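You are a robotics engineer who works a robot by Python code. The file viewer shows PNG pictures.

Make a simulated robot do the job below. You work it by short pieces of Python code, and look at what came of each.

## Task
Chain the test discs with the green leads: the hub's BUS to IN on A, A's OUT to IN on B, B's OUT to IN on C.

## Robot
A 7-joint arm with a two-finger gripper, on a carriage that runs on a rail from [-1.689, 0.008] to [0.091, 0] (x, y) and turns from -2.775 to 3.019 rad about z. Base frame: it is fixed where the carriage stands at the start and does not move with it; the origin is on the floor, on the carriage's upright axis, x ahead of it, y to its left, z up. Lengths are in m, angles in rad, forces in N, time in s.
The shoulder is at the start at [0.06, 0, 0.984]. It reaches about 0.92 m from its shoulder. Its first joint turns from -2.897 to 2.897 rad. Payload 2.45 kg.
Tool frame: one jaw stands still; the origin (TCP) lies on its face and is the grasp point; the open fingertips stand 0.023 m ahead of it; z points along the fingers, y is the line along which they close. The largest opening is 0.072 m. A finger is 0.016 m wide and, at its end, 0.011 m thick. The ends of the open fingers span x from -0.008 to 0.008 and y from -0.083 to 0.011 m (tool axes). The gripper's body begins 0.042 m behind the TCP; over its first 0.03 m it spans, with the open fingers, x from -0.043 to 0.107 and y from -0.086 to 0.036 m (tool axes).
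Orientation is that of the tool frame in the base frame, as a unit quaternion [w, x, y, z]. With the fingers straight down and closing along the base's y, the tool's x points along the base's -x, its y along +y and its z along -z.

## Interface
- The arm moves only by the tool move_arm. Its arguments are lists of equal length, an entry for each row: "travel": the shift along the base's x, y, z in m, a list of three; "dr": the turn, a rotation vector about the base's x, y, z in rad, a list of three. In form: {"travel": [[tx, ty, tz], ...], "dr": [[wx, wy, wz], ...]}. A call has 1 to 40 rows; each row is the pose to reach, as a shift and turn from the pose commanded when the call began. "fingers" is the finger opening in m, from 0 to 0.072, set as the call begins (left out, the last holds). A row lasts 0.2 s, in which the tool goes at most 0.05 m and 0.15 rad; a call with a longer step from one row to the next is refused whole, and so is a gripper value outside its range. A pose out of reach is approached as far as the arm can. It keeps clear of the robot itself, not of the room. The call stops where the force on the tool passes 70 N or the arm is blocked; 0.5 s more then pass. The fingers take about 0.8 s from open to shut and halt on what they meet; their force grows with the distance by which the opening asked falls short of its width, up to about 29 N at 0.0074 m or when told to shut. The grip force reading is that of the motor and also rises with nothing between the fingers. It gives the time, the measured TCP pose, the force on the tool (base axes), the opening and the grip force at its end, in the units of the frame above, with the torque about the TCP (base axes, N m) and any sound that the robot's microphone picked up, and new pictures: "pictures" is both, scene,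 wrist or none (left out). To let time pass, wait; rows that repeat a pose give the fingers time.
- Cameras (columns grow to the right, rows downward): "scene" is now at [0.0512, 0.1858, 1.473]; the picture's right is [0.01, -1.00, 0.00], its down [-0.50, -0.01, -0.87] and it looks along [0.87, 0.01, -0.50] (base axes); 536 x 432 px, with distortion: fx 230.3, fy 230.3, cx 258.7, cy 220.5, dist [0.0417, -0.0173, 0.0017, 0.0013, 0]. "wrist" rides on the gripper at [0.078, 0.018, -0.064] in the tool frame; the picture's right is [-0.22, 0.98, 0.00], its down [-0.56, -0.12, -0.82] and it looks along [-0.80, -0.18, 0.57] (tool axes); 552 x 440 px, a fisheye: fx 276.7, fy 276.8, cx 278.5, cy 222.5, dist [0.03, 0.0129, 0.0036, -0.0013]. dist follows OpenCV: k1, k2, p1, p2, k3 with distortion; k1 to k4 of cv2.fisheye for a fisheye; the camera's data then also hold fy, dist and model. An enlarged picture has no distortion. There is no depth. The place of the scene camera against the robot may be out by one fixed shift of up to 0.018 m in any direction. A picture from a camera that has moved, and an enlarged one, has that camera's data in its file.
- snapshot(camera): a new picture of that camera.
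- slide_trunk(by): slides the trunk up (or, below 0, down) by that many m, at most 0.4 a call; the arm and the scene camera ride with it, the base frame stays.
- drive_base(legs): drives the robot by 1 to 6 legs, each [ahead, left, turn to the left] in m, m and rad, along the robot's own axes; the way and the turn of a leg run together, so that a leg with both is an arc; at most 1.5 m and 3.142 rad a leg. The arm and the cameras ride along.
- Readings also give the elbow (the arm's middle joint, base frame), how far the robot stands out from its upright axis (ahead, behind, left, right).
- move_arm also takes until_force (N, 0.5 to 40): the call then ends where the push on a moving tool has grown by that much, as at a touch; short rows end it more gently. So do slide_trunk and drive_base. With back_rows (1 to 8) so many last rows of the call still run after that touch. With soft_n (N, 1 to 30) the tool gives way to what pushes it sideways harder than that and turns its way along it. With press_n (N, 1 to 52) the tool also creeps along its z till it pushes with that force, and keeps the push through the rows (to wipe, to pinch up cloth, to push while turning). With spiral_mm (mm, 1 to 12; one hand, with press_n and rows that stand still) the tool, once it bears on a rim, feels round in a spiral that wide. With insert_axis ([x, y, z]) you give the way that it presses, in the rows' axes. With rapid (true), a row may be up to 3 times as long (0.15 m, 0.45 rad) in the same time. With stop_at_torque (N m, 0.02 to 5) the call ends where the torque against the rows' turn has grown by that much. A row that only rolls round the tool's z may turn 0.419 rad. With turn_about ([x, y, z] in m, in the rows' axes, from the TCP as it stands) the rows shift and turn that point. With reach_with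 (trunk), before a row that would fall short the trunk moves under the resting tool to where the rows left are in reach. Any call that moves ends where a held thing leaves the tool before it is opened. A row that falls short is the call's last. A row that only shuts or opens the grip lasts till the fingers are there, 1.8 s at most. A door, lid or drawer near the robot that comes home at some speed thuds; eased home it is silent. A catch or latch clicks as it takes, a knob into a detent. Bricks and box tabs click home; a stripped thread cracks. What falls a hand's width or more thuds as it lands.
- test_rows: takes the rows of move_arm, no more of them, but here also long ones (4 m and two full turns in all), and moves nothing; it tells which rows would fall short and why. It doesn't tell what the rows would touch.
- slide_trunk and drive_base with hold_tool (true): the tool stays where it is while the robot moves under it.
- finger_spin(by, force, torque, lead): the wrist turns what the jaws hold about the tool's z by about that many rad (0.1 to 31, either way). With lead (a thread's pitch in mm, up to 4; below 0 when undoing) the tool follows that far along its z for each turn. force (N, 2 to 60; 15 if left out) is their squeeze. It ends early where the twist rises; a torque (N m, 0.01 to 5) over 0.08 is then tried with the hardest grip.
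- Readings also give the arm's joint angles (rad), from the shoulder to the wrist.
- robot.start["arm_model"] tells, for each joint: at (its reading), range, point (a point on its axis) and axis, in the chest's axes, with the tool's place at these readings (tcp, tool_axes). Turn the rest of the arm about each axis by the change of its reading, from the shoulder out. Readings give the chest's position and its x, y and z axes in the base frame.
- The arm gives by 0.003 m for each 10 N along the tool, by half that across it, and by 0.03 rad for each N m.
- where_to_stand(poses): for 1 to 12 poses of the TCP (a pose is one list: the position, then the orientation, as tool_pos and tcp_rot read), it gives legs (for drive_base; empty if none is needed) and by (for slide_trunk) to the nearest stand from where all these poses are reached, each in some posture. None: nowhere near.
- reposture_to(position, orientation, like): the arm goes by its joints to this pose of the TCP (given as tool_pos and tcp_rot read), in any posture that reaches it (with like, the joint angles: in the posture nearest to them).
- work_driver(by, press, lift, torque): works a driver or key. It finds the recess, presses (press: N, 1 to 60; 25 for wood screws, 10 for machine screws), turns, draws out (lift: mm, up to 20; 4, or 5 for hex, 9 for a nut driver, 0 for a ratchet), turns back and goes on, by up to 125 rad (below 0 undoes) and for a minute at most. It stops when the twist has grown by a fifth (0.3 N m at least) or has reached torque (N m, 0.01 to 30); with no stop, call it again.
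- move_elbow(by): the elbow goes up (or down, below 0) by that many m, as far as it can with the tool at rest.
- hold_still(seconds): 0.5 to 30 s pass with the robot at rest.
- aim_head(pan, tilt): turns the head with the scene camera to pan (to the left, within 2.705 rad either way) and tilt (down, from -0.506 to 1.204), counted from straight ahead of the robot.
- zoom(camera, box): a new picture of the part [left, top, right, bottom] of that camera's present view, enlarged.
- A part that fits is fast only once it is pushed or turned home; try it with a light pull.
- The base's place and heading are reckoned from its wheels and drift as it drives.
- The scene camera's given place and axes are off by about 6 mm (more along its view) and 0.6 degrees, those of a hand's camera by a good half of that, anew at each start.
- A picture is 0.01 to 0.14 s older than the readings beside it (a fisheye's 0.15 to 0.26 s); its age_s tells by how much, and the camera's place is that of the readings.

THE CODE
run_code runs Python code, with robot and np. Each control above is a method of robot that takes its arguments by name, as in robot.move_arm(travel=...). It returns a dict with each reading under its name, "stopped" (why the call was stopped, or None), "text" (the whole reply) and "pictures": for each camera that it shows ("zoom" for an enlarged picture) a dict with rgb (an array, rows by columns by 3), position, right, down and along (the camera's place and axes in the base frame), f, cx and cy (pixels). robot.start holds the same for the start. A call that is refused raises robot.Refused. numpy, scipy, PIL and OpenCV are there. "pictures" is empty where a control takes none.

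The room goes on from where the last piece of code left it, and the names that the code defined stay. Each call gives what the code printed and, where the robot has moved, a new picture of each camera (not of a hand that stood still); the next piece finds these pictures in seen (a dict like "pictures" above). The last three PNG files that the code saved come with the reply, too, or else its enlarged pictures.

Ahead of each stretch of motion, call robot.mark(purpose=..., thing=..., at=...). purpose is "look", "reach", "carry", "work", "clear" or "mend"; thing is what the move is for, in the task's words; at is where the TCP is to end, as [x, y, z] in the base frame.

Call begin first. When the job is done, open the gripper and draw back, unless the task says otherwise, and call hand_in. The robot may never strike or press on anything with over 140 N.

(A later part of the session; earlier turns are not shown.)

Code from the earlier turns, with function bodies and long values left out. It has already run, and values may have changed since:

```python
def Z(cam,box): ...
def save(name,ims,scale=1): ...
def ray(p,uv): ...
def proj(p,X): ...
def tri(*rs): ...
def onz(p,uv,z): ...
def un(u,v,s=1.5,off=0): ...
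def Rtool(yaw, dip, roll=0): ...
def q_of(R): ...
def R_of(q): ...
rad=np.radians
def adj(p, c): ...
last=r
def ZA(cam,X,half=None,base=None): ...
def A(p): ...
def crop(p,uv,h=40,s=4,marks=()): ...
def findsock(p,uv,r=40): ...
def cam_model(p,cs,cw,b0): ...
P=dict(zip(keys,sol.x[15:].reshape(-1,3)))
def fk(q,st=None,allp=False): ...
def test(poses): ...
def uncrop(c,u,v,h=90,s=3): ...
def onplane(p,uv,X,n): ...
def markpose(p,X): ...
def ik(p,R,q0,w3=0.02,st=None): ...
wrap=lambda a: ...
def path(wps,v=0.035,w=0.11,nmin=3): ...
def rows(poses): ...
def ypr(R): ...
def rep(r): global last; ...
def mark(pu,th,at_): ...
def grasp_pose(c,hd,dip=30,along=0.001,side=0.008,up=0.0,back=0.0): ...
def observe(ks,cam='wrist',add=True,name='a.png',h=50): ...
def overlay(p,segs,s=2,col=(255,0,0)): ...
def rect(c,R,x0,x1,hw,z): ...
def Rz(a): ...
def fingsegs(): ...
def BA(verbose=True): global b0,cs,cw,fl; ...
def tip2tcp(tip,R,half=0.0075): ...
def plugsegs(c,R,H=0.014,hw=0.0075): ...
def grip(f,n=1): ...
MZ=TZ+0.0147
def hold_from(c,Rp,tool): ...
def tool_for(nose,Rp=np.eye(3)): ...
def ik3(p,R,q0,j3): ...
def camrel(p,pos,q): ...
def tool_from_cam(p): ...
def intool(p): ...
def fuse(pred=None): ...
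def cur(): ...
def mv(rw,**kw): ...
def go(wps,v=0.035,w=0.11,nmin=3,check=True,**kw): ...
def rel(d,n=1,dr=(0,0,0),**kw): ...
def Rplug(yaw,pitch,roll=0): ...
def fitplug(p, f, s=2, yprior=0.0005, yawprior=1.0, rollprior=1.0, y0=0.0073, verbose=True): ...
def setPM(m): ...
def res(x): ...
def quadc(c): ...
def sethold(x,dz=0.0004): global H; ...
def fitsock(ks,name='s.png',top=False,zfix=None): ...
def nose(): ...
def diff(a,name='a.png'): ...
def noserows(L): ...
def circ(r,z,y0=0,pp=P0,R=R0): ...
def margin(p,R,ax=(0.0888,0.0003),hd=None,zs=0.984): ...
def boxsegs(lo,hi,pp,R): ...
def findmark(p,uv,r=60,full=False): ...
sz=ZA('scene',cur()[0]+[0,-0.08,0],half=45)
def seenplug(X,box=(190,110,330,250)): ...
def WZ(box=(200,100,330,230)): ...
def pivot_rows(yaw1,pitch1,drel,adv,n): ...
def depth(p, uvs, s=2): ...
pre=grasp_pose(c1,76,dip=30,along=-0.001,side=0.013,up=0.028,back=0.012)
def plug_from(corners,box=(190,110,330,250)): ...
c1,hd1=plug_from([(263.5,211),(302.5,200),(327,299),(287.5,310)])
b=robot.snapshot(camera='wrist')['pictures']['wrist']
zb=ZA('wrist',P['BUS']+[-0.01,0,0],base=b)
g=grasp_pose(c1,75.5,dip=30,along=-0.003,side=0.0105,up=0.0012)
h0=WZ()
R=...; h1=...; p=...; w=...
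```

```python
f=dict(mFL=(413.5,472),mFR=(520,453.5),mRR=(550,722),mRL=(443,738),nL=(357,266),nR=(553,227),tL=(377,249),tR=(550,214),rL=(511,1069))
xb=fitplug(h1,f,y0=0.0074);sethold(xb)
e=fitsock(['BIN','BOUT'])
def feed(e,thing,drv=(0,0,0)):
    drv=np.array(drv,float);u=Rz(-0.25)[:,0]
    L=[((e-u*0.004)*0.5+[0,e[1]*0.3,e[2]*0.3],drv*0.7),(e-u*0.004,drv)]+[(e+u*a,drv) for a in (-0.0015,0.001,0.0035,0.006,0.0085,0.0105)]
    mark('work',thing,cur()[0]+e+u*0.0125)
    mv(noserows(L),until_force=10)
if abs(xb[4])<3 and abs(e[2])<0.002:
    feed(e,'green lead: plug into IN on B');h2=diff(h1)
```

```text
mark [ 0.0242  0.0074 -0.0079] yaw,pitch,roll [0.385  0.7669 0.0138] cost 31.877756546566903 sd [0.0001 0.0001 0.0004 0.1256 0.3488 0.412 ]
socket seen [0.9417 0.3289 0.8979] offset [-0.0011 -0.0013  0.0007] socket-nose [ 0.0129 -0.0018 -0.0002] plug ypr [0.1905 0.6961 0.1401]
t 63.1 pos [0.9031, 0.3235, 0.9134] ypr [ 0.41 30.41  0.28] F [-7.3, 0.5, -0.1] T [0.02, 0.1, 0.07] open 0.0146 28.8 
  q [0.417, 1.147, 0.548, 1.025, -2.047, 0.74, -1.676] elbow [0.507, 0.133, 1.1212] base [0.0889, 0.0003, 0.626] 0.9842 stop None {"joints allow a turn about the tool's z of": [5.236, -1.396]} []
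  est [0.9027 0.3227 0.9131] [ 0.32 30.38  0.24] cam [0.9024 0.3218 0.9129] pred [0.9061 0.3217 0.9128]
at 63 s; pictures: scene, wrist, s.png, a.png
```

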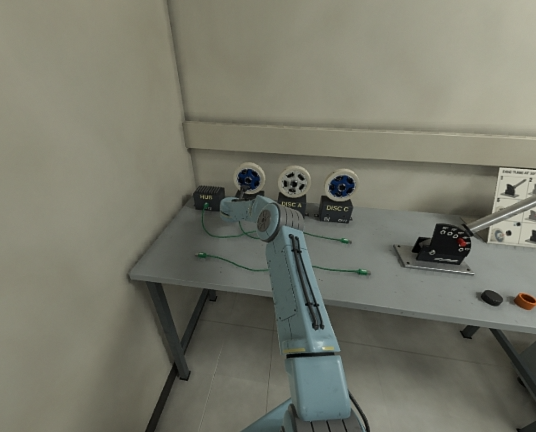

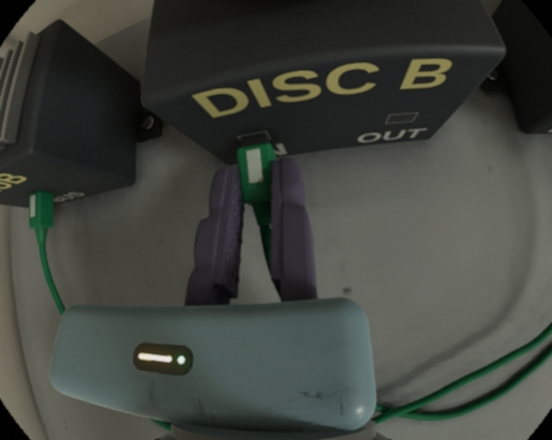

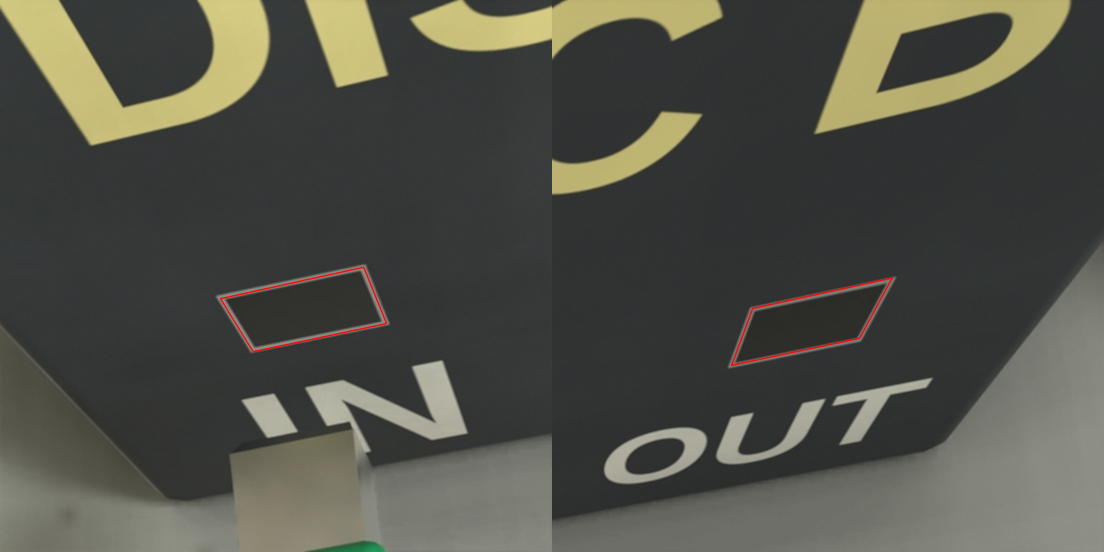

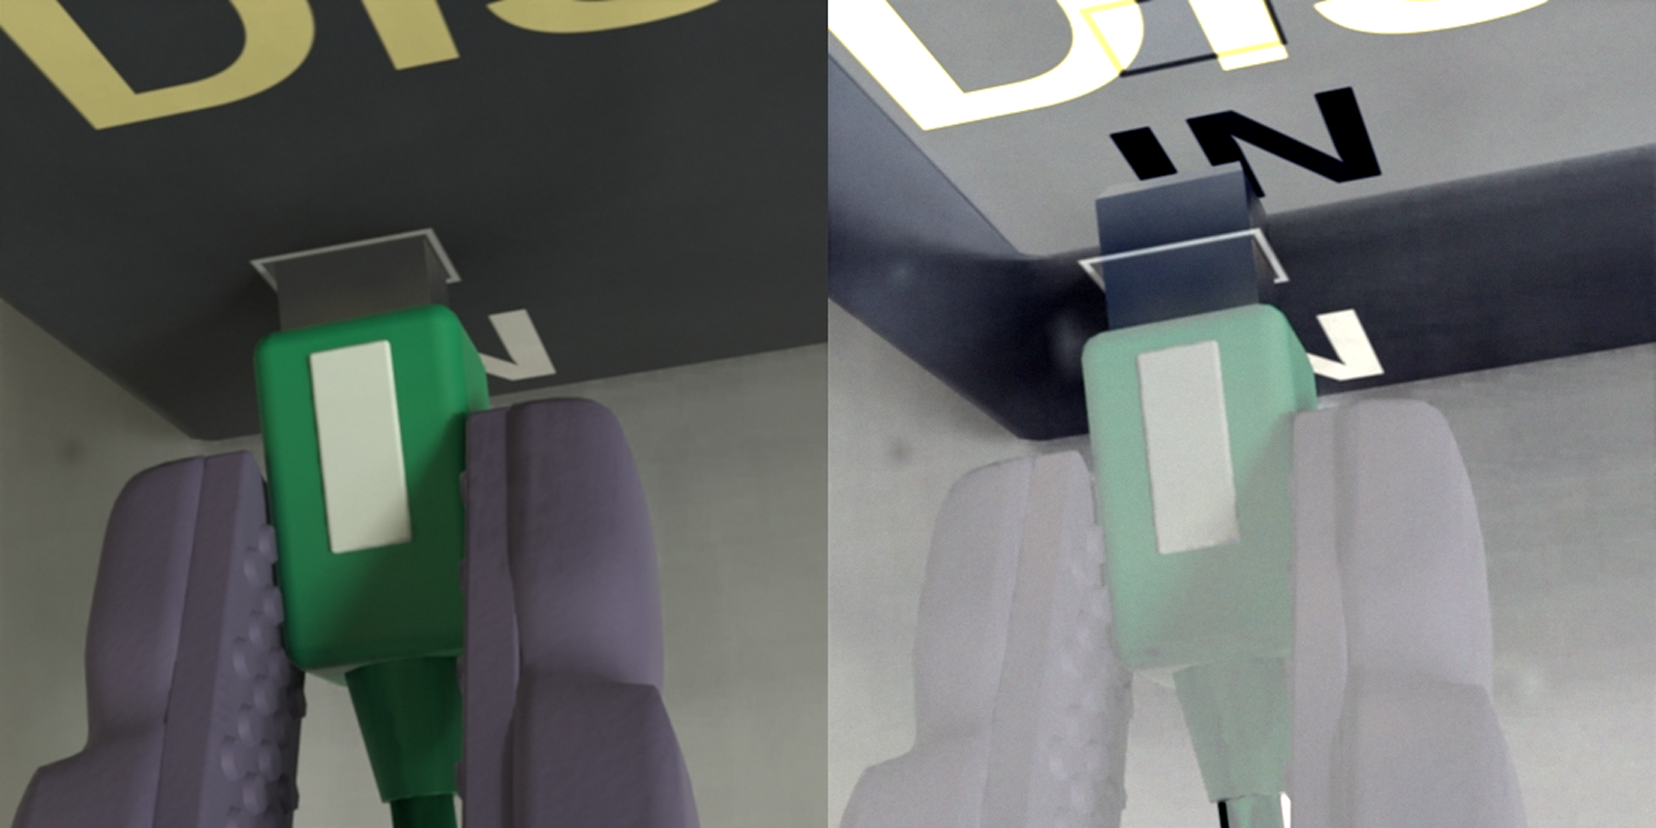

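```python
def home(d,thing):
    r=rel([d,0,0],n=5,until_force=30)
    if 'snap' in str(r.get('heard','')):
        mark('work',thing,cur()[0])
        rel([-(-r['ft_force'][0]+5)/2700,0,0],n=3)
home(0.012,'green lead: light pull at IN on B')
h3=diff(h2)
P['1R'][2]=MZ
sz=ZA('scene',P['1R'],half=45);print(markpose(sz,P['1R']));save('b.png',[sz],1.5)
```

```text
t 64.3 pos [0.9088, 0.3233, 0.9131] ypr [ 0.12 30.82  0.12] F [-25.8, -3.4, -0.8] T [-0.1, 0.3, 0.06] open 0.0146 28.7 
  q [0.41, 1.168, 0.553, 0.97, -1.995, 0.737, -1.742] elbow [0.5084, 0.1373, 1.1128] base [0.0888, 0.0003, 0.626] 0.9845 stop None {"joints allow a turn about the tool's z of": [5.236, -1.222], 'heard': 'snap'} []
  est [0.9081 0.3232 0.9135] [ 0.07 30.83  0.11] cam [0.9075 0.323  0.9139] pred [0.9147 0.3227 0.9131]
t 65.3 pos [0.9081, 0.3235, 0.9132] ypr [ 0.16 29.9   0.29] F [3.9, 2.3, -0.4] T [0.04, -0.04, 0.12] open 0.0146 28.6 
  q [0.408, 1.155, 0.539, 0.998, -2.039, 0.733, -1.681] elbow [0.5096, 0.1399, 1.1178] base [0.0893, 0.0003, 0.624] 0.9831 stop None {"joints allow a turn about the tool's z of": [5.236, -1.396]} []
  est [0.908  0.3226 0.9138] [ 0.12 29.92  0.24] cam [0.9078 0.3218 0.9145] pred [0.8967 0.3232 0.9135]
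(array([ 0.8008, -0.1313,  0.8732]), np.float64(82.13374370529232), array([0.0066, 0.0146]))
at 65 s; pictures: scene, wrist, a.png, b.png
```

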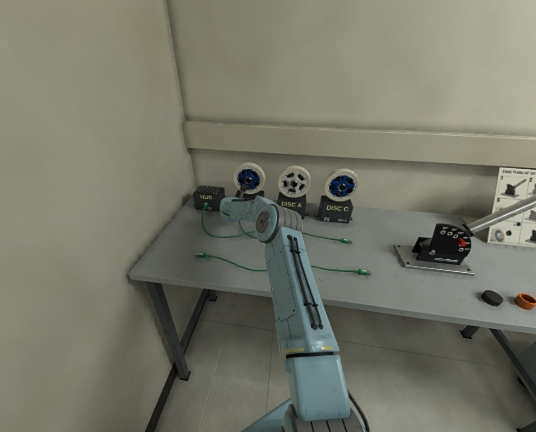

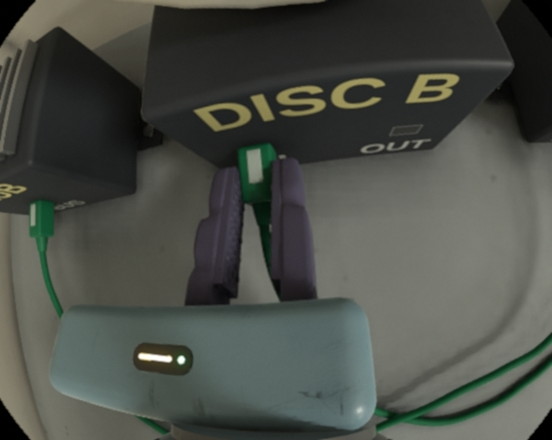

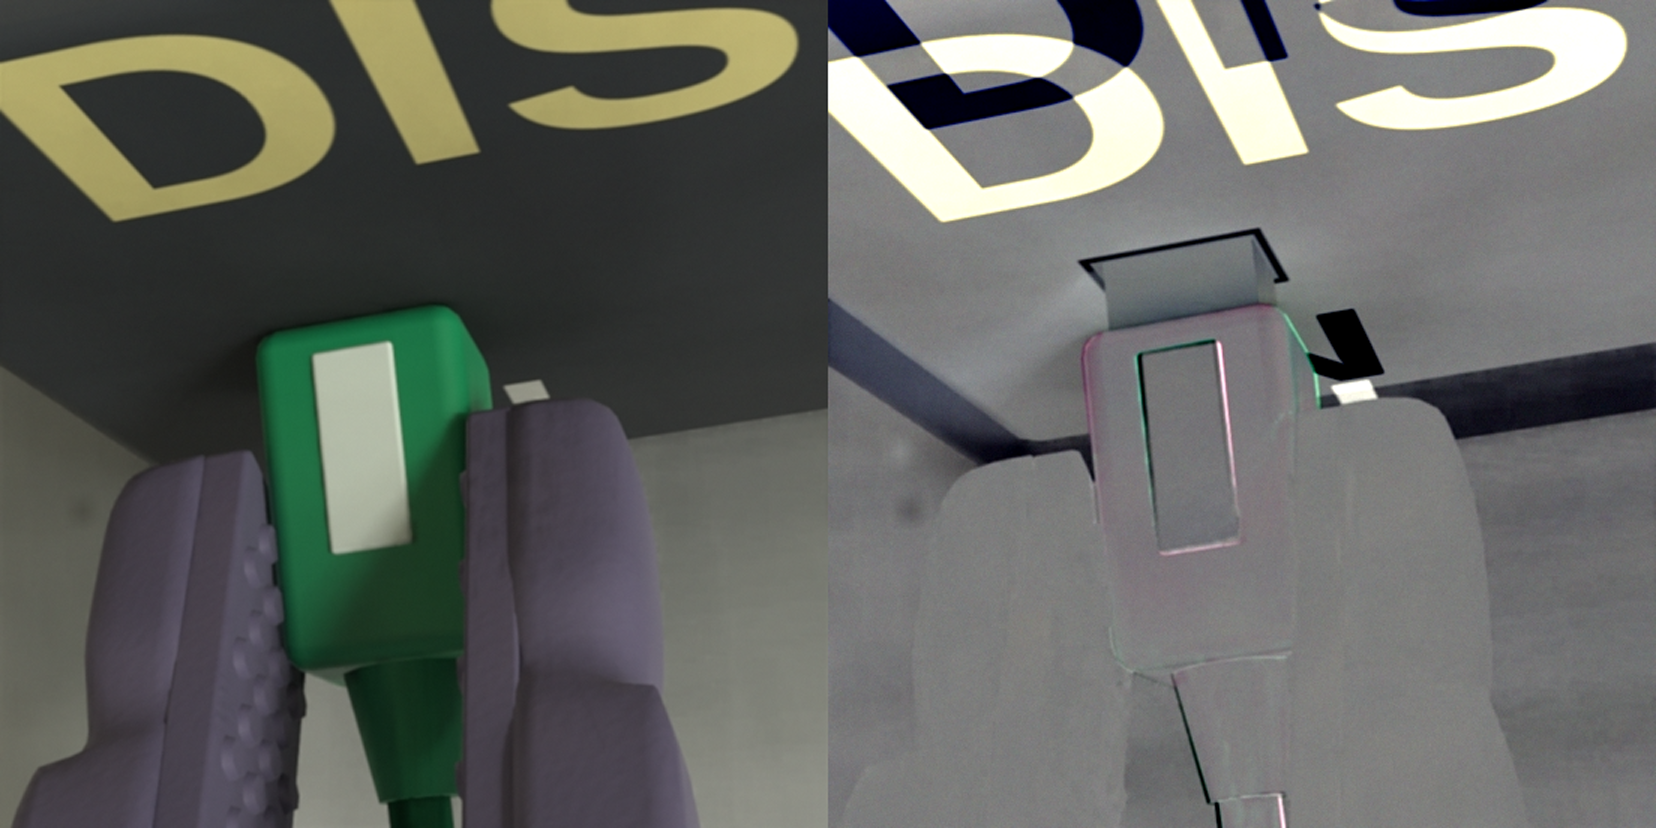

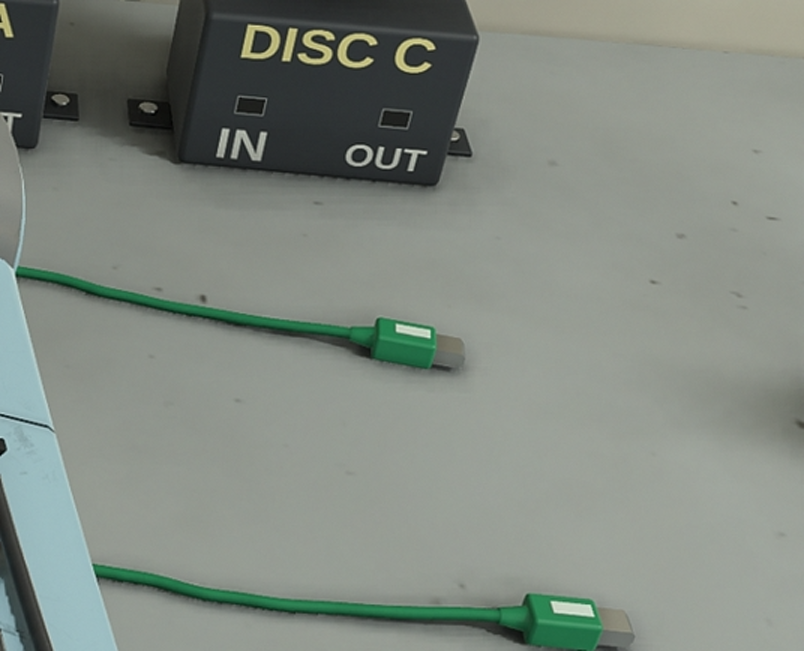

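```python
def release(thing):
    p,R=cur();mark('clear',thing,p+[-0.035,-0.003,0.045])
    rel([max(0,last['ft_force'][0])/2700,-0.0005,0],n=2,fingers=0.03)
    p,R=cur();return [(p+[-0.005,-0.0025,0.006],R),(p+[-0.035,-0.003,0.045],R)]
w=release('green lead: plug in IN on B')
c1=np.array([0.8015,-0.1313,MZ])
pre=grasp_pose(c1,-96,dip=30,along=-0.003,side=0.015,up=0.022,back=0.012)
w+=[([0.83,0.10,0.975],Rtool(rad(-50),rad(32))),pre]
mark('reach','green lead: plug for OUT on A',pre[0])
go(w)
c1,hd1=seenplug(c1)
```

```text
t 66.8 pos [0.909, 0.3216, 0.9128] ypr [-0.45 29.9   0.22] F [-0.3, -0.2, -0.1] T [-0.02, -0.01, -0.02] open 0.0299 0.0 
  q [0.408, 1.154, 0.534, 1.002, -2.037, 0.738, -1.676] elbow [0.51, 0.1378, 1.1171] base [0.089, 0.0003, 0.626] 0.9831 stop None {"joints allow a turn about the tool's z of": [5.236, -1.396]} []
  est [0.9087 0.3216 0.9134] [-0.13 29.94  0.24] cam [0.9071 0.3206 0.9132] pred [0.9094 0.3221 0.9138]
t 71.1 pos [0.79, -0.0969, 0.9014] ypr [-95.95  30.36  -0.25] F [0.5, 0.3, -0.1] T [0.01, 0.0, 0.0] open 0.0299 0.0 
  q [0.641, 1.093, 0.112, 1.056, -1.669, 1.738, -1.518] elbow [0.515, 0.0365, 1.1387] base [0.089, 0.0003, 0.626] 0.9831 stop None {"joints allow a turn about the tool's z of": [4.538, -1.396]} []
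  est [ 0.7908 -0.0969  0.9015] [-96.07  30.38  -0.35] cam [ 0.7917 -0.0969  0.9017] pred [ 0.7903 -0.0941  0.9009]
plug [ 0.8026 -0.1332  0.8732] 81.66672627784145 [0.0062 0.0151]
at 71 s; pictures: scene, wrist, 287_zoom.png
```

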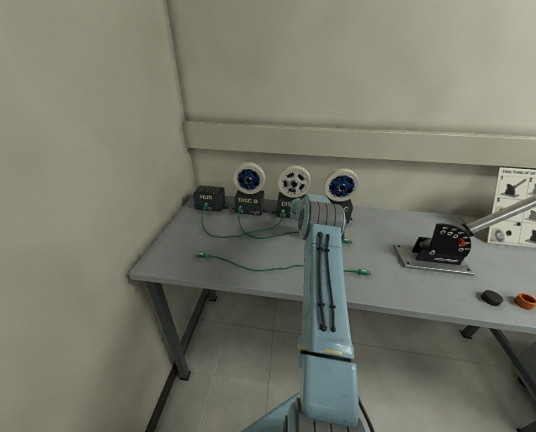

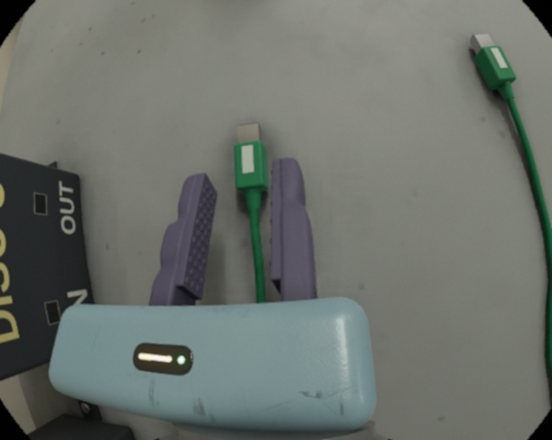

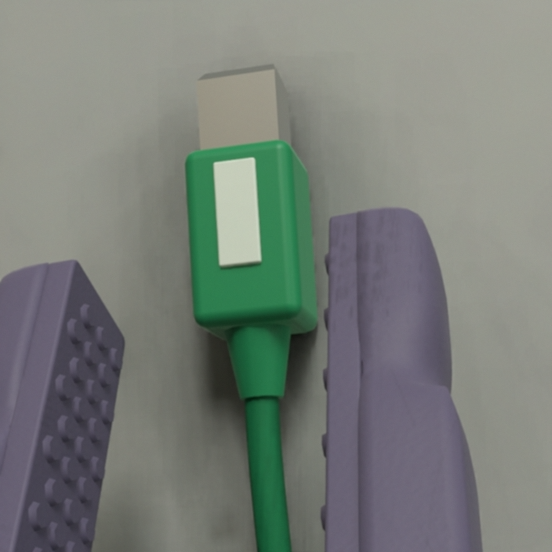

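```python
def pick(c,hd,thing):
    g=grasp_pose(c,hd,dip=30.5,along=-0.003,side=0.0085,up=0.0013)
    mark('reach',thing,g[0])
    r=go([grasp_pose(c,hd,dip=30.5,along=-0.005,side=0.0115,up=0.011),g],v=0.012,until_force=5)
    if r['stopped'] or np.linalg.norm(r['ft_force'])>3.5: raise RuntimeError('touch')
    rel([0,0,0],n=2,fingers=0.0)
    h0=WZ();save('c.png',[h0],1)
    if not 0.0138<last['opening']<0.0152: raise RuntimeError('grip')
    sethold(np.array([0.024,0.0074,-0.0078,0,0.5,0]))
pick(c1,-98,'green lead: plug for OUT on A')
so=tool_for(P['AOUT']+[-0.012,-0.001,0.001],Rplug(-0.25,0));p,R=cur()
w=[(p+[0.002,0.006,0.025],Rtool(rad(-94),rad(30.5))),([0.845,-0.01,0.925],Rtool(rad(-35),rad(30.5))),so]
print(robot.test_rows(**rows(path(w,0.025,0.09)+[tool_for(P['AOUT']+[0.022,0,0])]))['text'])
mark('carry','green lead: plug to OUT on A',so[0])
go(w,v=0.025,w=0.09)
h1=WZ();save('b.png',[h1],2)
e=fitsock(['AOUT'])
```

```text
t 72.6 pos [0.7967, -0.1067, 0.8789] ypr [-97.96  30.5   -0.21] F [0.1, -0.2, 0.2] T [-0.02, 0.0, 0.0] open 0.0299 0.0 
  q [0.658, 1.162, 0.126, 0.974, -1.688, 1.77, -1.532] elbow [0.5249, 0.0252, 1.1103] base [0.089, 0.0003, 0.626] 0.9833 stop None {"joints allow a turn about the tool's z of": [4.538, -1.396]} []
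  est [ 0.7968 -0.1062  0.8792] [-98.05  30.49  -0.26] cam [ 0.7968 -0.1056  0.8795] pred [ 0.7975 -0.1085  0.8804]
t 73.5 pos [0.7968, -0.1067, 0.8788] ypr [-98.49  30.57  -0.18] F [0.1, -0.4, -0.1] T [0.02, 0.05, -0.04] open 0.0147 29.1 
  q [0.656, 1.166, 0.122, 0.963, -1.684, 1.78, -1.539] elbow [0.5205, 0.0276, 1.1074] base [0.089, 0.0003, 0.626] 0.9833 stop None {'mean force': [-0.05, -0.15, 0.22], "joints allow a turn about the tool's z of": [4.538, -1.396]} []
  est [ 0.7968 -0.1062  0.8791] [-98.31  30.51  -0.26] cam [ 0.797  -0.1056  0.8794] pred [ 0.7968 -0.1062  0.8792]
every row is in reach
t 78.4 pos [0.8811, 0.0519, 0.9132] ypr [-0.07 30.16  0.07] F [0.0, 0.3, -0.2] T [-0.03, -0.02, 0.0] open 0.0147 28.5 
  q [0.909, 0.948, 0.529, 1.501, -2.609, 0.475, -1.08] elbow [0.4779, -0.0456, 1.1943] base [0.089, 0.0003, 0.626] 0.9827 stop None {"joints allow a turn about the tool's z of": [5.411, -2.443]} []
  est [0.8801 0.0521 0.9134] [-0.11 30.21  0.07] cam [0.879  0.0524 0.9135] pred [0.8821 0.0515 0.9136]
socket seen [0.9401 0.0624 0.897 ] offset [-0.0012  0.0027 -0.0002] socket-nose [ 0.0138  0.0028 -0.0014] plug ypr [-0.1776  0.242   0.0558]
at 78 s; pictures: scene, wrist, c.png, b.png, s.png
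```

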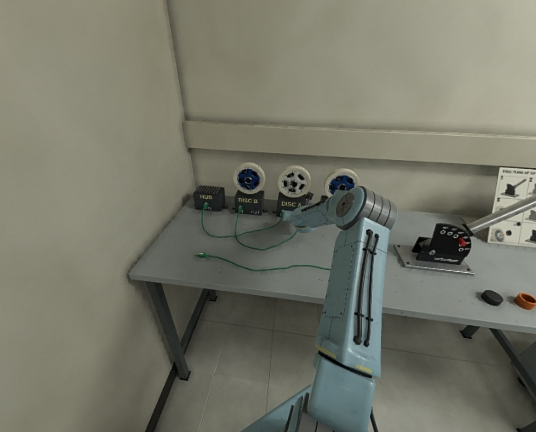

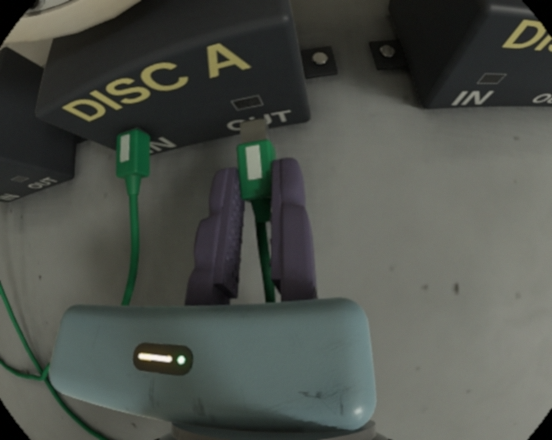

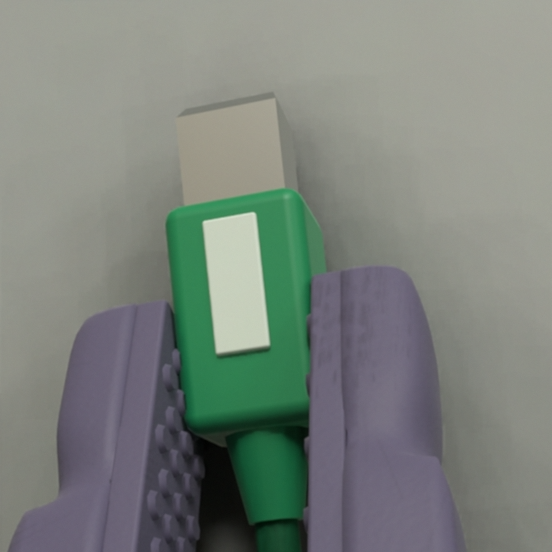

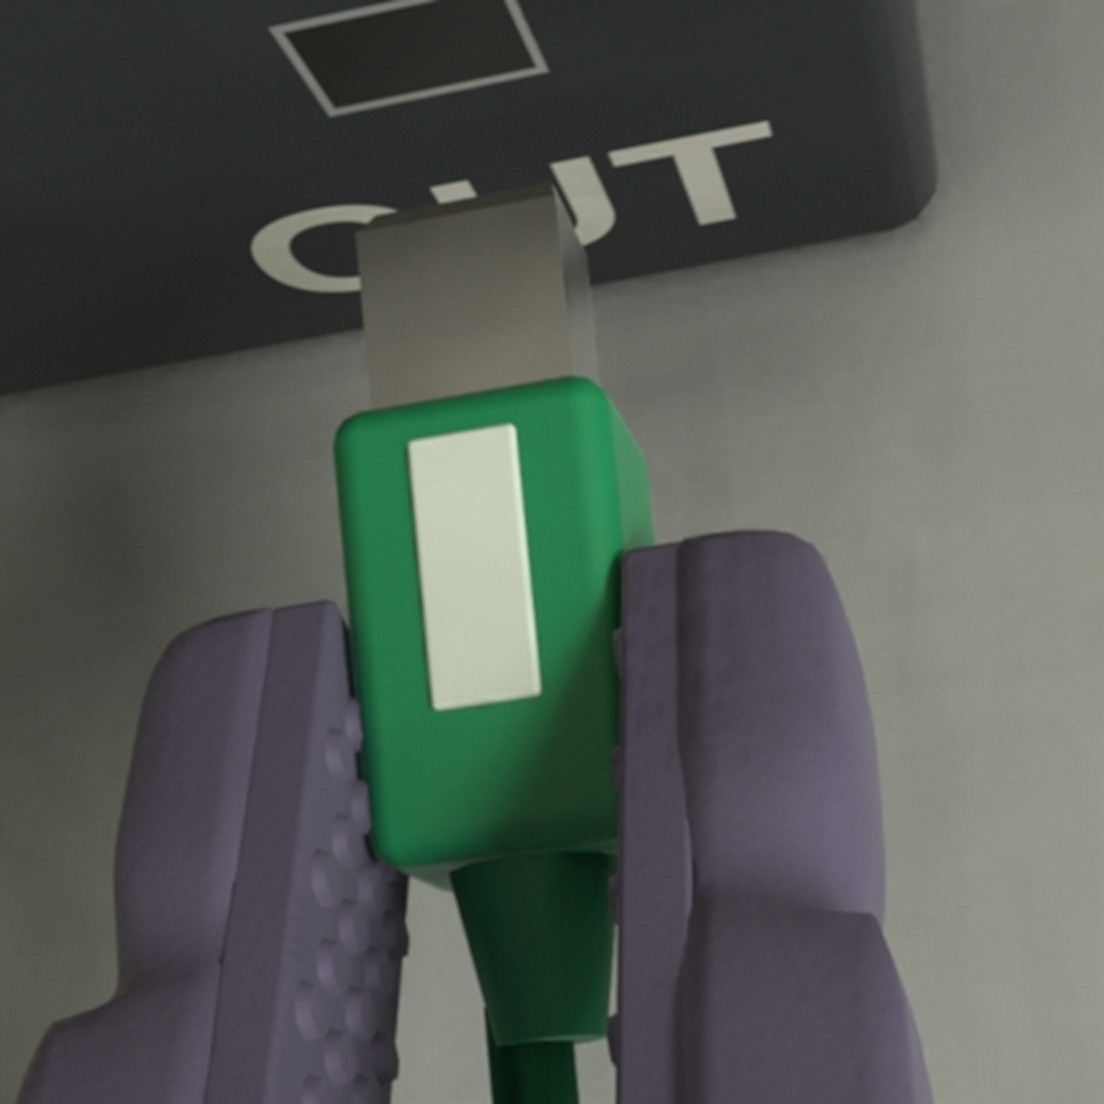

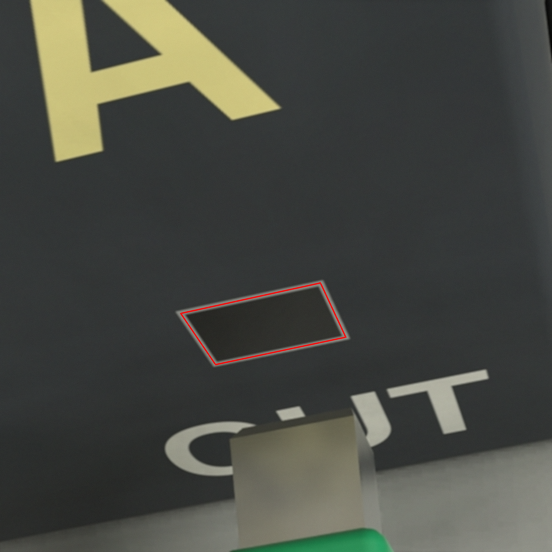

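```python
f=dict(mFL=(407.5,441),mFR=(515,423),mRR=(541.5,693),mRL=(433.5,710),nL=(356,234),nR=(552.5,196),tL=(376,218),tR=(550,184),rL=(498,1045),rR=(607,1036))
xb=fitplug(h1,f,y0=0.0074);sethold(xb)
e0=fitsock(['AOUT'],zfix=0.0008)
e=fitsock(['AOUT','CIN'])
if abs(xb[4])<3 and abs(e[2]-e0[2])<0.001:
    feed((e+e0)/2,'green lead: plug into OUT on A');h2=diff(h1)
```

```text
mark [ 0.0255  0.0074 -0.0068] yaw,pitch,roll [-0.4435  0.5119 -0.319 ] cost 35.5834176565071 sd [0.0001 0.0001 0.0003 0.1136 0.3031 0.3861]
socket seen [0.9395 0.0621 0.898 ] offset [-0.0018  0.0024  0.0008] socket-nose [ 0.0117  0.0028 -0.0013] plug ypr [-0.621   0.2535 -0.2652]
socket seen [0.9395 0.0621 0.898 ] offset [-0.0018  0.0024  0.0008] socket-nose [ 0.0117  0.0027 -0.0013] plug ypr [-0.621   0.2535 -0.2652]
t 80.3 pos [0.9011, 0.0542, 0.912] ypr [-0.07 30.51  0.07] F [-8.6, -1.9, -1.1] T [-0.01, 0.14, -0.01] open 0.0147 28.3 
  q [0.86, 0.974, 0.473, 1.405, -2.512, 0.405, -1.119] elbow [0.4873, -0.0305, 1.1835] base [0.0889, 0.0003, 0.626] 0.9835 stop None {"joints allow a turn about the tool's z of": [5.411, -2.443]} []
  est [0.9006 0.0538 0.9123] [-0.14 30.5   0.06] cam [0.9    0.0534 0.9126] pred [0.9023 0.0548 0.9121]
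at 80 s; pictures: scene, wrist, s.png, a.png
```

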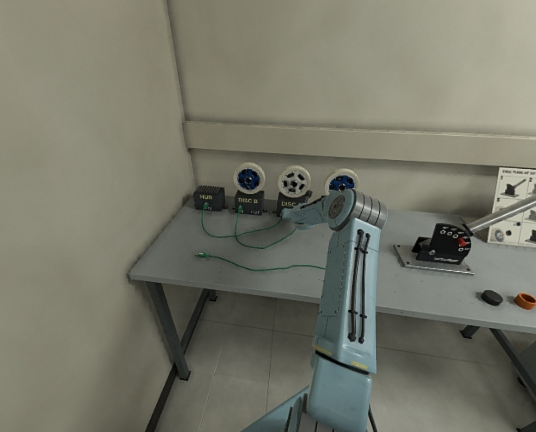

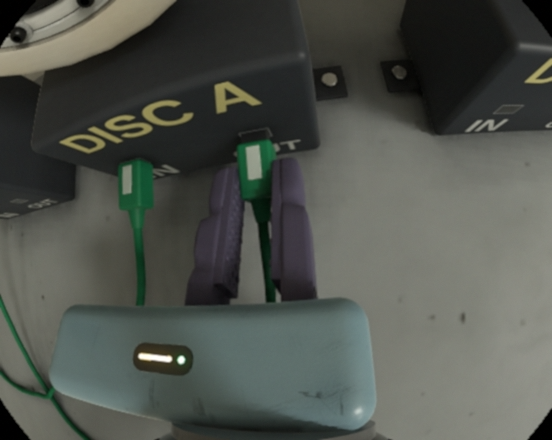

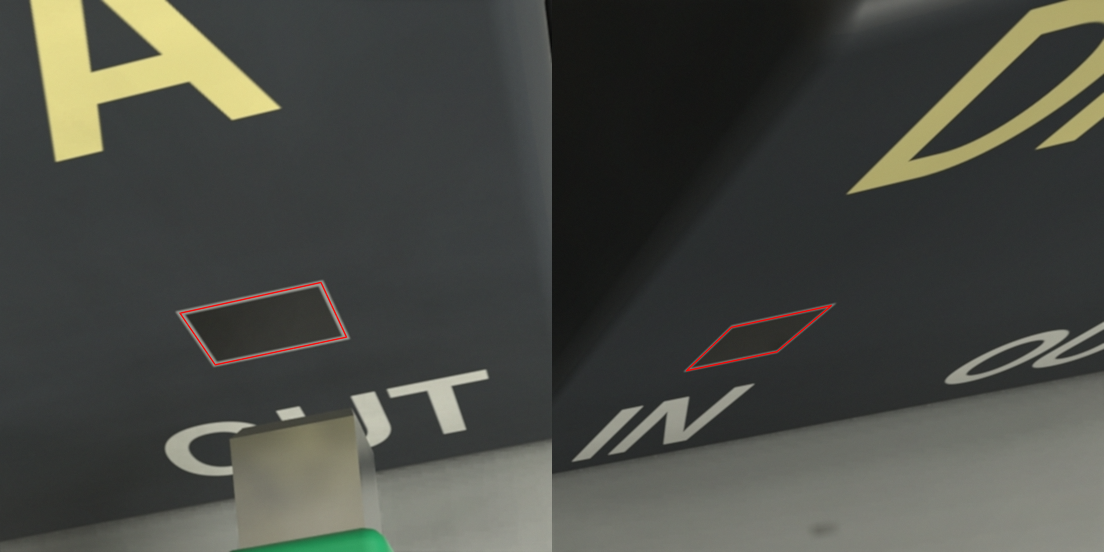

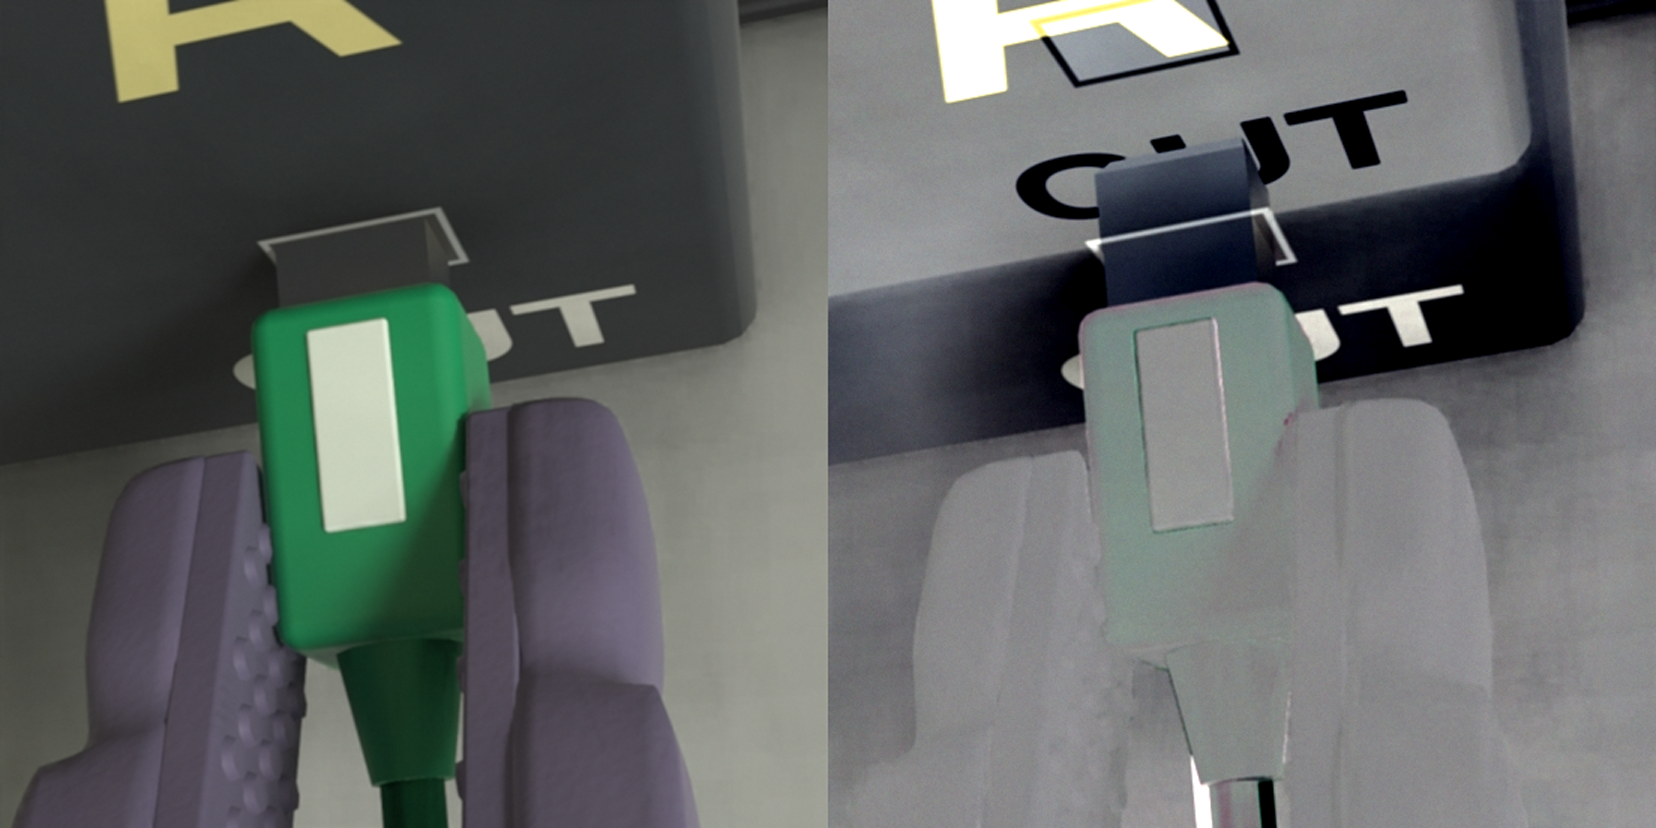

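```python
home(0.012,'green lead: light pull at OUT on A')
h3=diff(h2)
P['3L'][2]=MZ
sz=ZA('scene',P['3L'],half=45);print(markpose(sz,P['3L']))
save('b.png',[Z('scene',[180,180,330,300])],2)
```

```text
t 81.5 pos [0.9063, 0.0535, 0.9116] ypr [ 0.   30.82  0.  ] F [-29.4, -3.4, 1.2] T [-0.03, 0.22, 0.1] open 0.0147 28.8 
  q [0.84, 0.984, 0.443, 1.367, -2.463, 0.368, -1.136] elbow [0.4906, -0.025, 1.1801] base [0.0888, 0.0003, 0.626] 0.9827 stop None {"joints allow a turn about the tool's z of": [5.585, -2.618], 'heard': 'snap'} []
  est [0.9056 0.0536 0.9123] [-0.02 30.83  0.02] cam [0.905  0.0537 0.9131] pred [0.9126 0.0538 0.9123]
t 82.4 pos [0.9045, 0.0537, 0.9111] ypr [-0.31 30.    0.08] F [8.7, -0.4, -0.3] T [-0.04, -0.08, -0.07] open 0.0147 28.7 
  q [0.859, 0.983, 0.475, 1.389, -2.52, 0.41, -1.115] elbow [0.4909, -0.028, 1.1771] base [0.0895, 0.0003, 0.626] 0.984 stop None {"joints allow a turn about the tool's z of": [5.411, -2.443]} []
  est [0.9042 0.0529 0.9118] [-0.33 30.03  0.04] cam [0.9039 0.0521 0.9126] pred [0.8929 0.0536 0.9123]
(array([0.6304, 0.4161, 0.8732]), np.float64(91.33112839664237), array([0.0064, 0.0153]))
at 82 s; pictures: scene, wrist, a.png, b.png
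```

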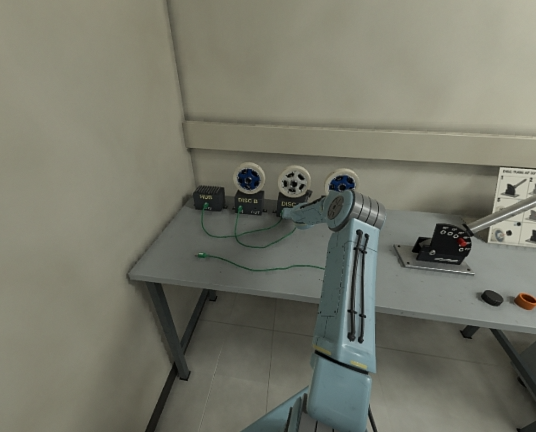

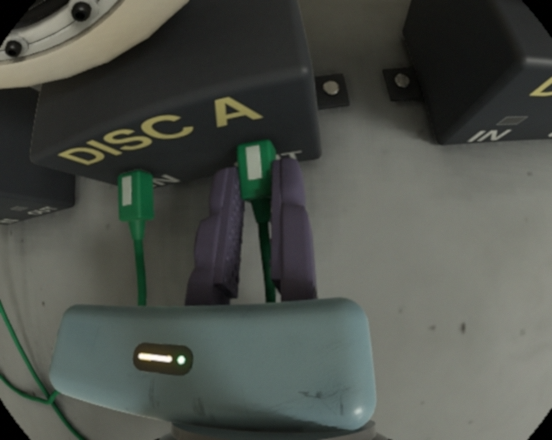

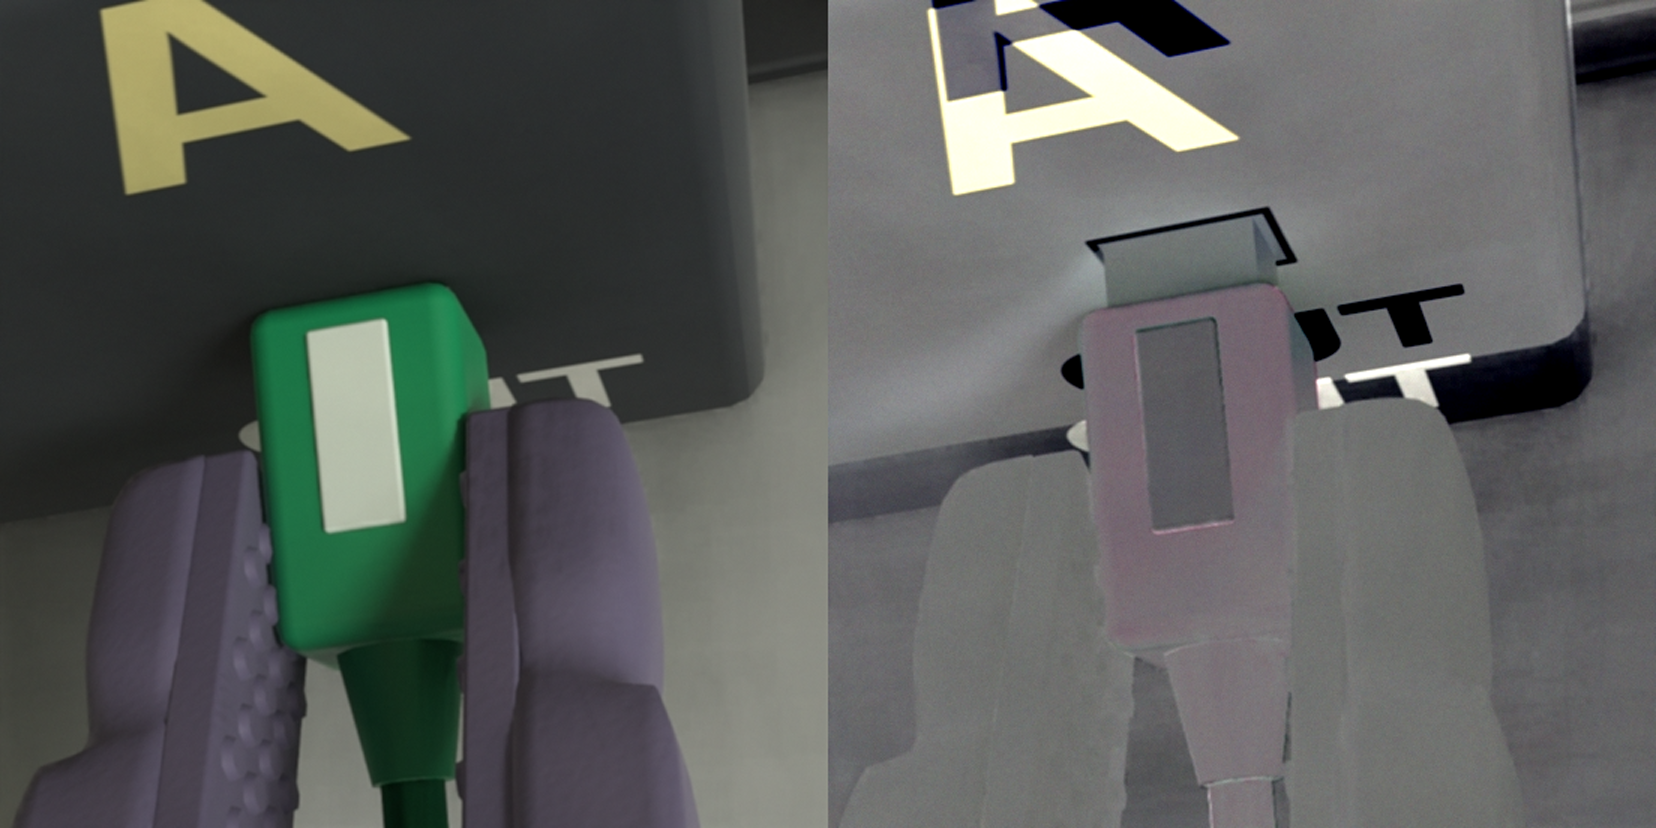

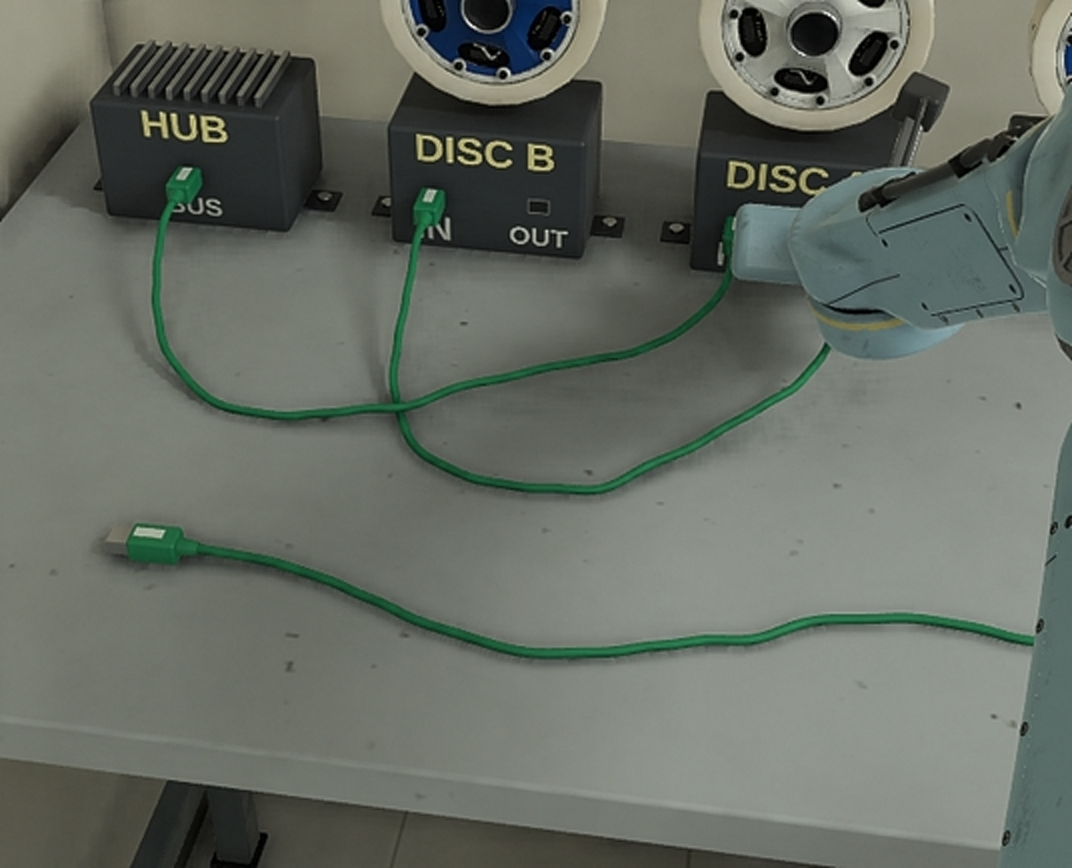

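```python
c3=np.array([0.6304,0.4161,MZ])
pre=grasp_pose(c3,90.8,dip=30.5,along=-0.003,side=0.015,up=0.022,back=0.012)
p,R=cur();mid=([0.73,0.27,0.975],Rtool(rad(45),rad(42)))
print(robot.test_rows(**rows(path([(p+[-0.035,-0.003,0.045],Rtool(0,rad(34))),mid,pre])))['text'])
w=release('green lead: plug in OUT on A');w[1]=(w[1][0],Rtool(0,rad(34)))
w+=[mid,pre]
mark('reach','green lead: plug for OUT on B',pre[0])
go(w)
c3,hd3=seenplug(c3)
```

```text
every row is in reach
t 83.1 pos [0.904, 0.0532, 0.9113] ypr [-0.22 30.26  0.45] F [-1.7, -1.9, 0.5] T [-0.06, 0.0, -0.01] open 0.0298 0.1 
  q [0.855, 0.983, 0.469, 1.386, -2.506, 0.403, -1.115] elbow [0.4891, -0.0297, 1.1805] base [0.0889, 0.0003, 0.626] 0.9829 stop None {"joints allow a turn about the tool's z of": [5.585, -2.443]} []
  est [0.904  0.0523 0.9124] [-0.29 30.21  0.43] cam [0.9041 0.0515 0.9136] pred [0.9074 0.0524 0.9118]
t 87.3 pos [0.6473, 0.3819, 0.9009] ypr [91.17 30.81  0.14] F [0.0, 0.6, -0.2] T [0.03, 0.0, -0.02] open 0.0298 0.1 
  q [0.834, 1.061, 0.935, 1.677, -2.438, -0.461, -1.745] elbow [0.5027, -0.0095, 1.1603] base [0.089, 0.0003, 0.626] 0.983 stop None {"joints allow a turn about the tool's z of": [5.061, -1.571]} []
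  est [0.6465 0.3807 0.9012] [90.95 30.63  0.06] cam [0.647  0.3795 0.9017] pred [0.6459 0.3806 0.9011]
plug [0.6292 0.4152 0.8732] 90.78978901632031 [0.0063 0.0151]
at 87 s; pictures: scene, wrist, 327_zoom.png
```

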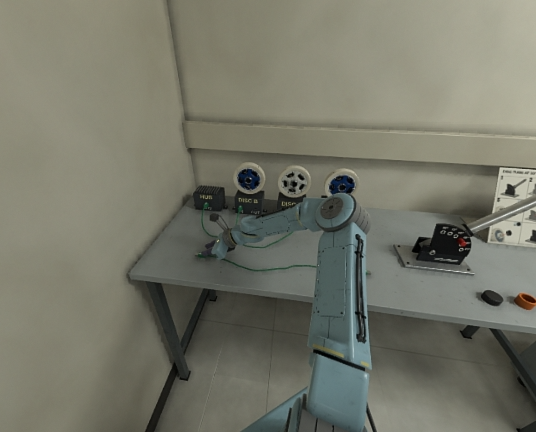

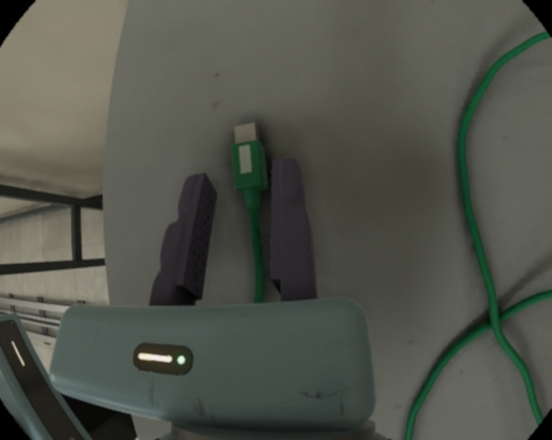

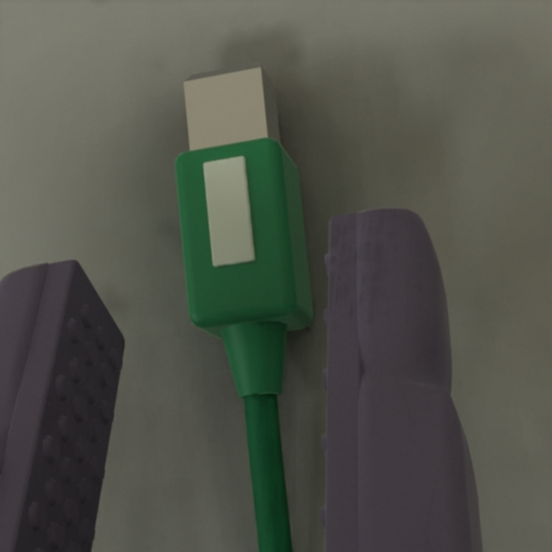

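```python
pick(c3,90.8,'green lead: plug for OUT on B')
so=tool_for(P['BOUT']+[-0.012,-0.0005,0.0008],Rplug(-0.25,0));p,R=cur()
w=[(p+[0.006,-0.008,0.032],Rtool(rad(87),rad(30.5))),([0.80,0.275,0.932],Rtool(rad(18),rad(30.5))),so]
print(robot.test_rows(**rows(path(w,0.025,0.09)+[tool_for(P['BOUT']+[0.022,0,0])]))['text'])
mark('carry','green lead: plug to OUT on B',so[0])
go(w,v=0.025,w=0.09)
h1=WZ();save('b.png',[h1],2)
e=fitsock(['BOUT'])
```

```text
t 88.8 pos [0.64, 0.3939, 0.8804] ypr [91.17 30.81  0.14] F [0.1, -0.2, 0.4] T [-0.01, 0.01, 0.0] open 0.0298 0.2 
  q [0.817, 1.107, 0.942, 1.691, -2.445, -0.396, -1.799] elbow [0.5108, -0.0048, 1.1444] base [0.089, 0.0003, 0.626] 0.983 stop None {"joints allow a turn about the tool's z of": [5.061, -1.396]} []
  est [0.64   0.393  0.8807] [91.09 30.78  0.13] cam [0.6399 0.392  0.881 ] pred [0.638  0.3916 0.8804]
t 89.8 pos [0.64, 0.3937, 0.8803] ypr [91.2  30.34  0.27] F [0.1, 0.5, -0.2] T [0.02, 0.02, 0.0] open 0.0149 28.5 
  q [0.822, 1.115, 0.951, 1.691, -2.443, -0.394, -1.808] elbow [0.508, -0.0089, 1.1399] base [0.089, 0.0003, 0.626] 0.983 stop None {'mean force': [0.03, -0.04, 0.16], "joints allow a turn about the tool's z of": [5.061, -1.396]} []
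  est [0.6396 0.3928 0.8806] [91.1  30.52  0.16] cam [0.6385 0.3915 0.8807] pred [0.64   0.393  0.8807]
every row is in reach
t 94.4 pos [0.8837, 0.2537, 0.9142] ypr [-0.89 30.66 -0.5 ] F [-0.3, 0.7, -1.0] T [-0.02, 0.02, 0.04] open 0.0149 28.9 
  q [0.752, 1.218, 1.04, 1.295, -2.506, 1.042, -1.791] elbow [0.5231, 0.0228, 1.1043] base [0.089, 0.0003, 0.626] 0.9833 stop None {"joints allow a turn about the tool's z of": [5.061, -3.142]} []
  est [0.8832 0.2527 0.9137] [-0.55 30.56 -0.23] cam [0.8824 0.2519 0.9136] pred [0.8833 0.2525 0.9134]
socket seen [0.9446 0.2594 0.8962] offset [ 0.0022 -0.0008 -0.001 ] socket-nose [ 0.0151  0.0006 -0.0019] plug ypr [-0.5871 -0.0724 -0.3569]
at 94 s; pictures: scene, wrist, c.png, b.png, s.png
```

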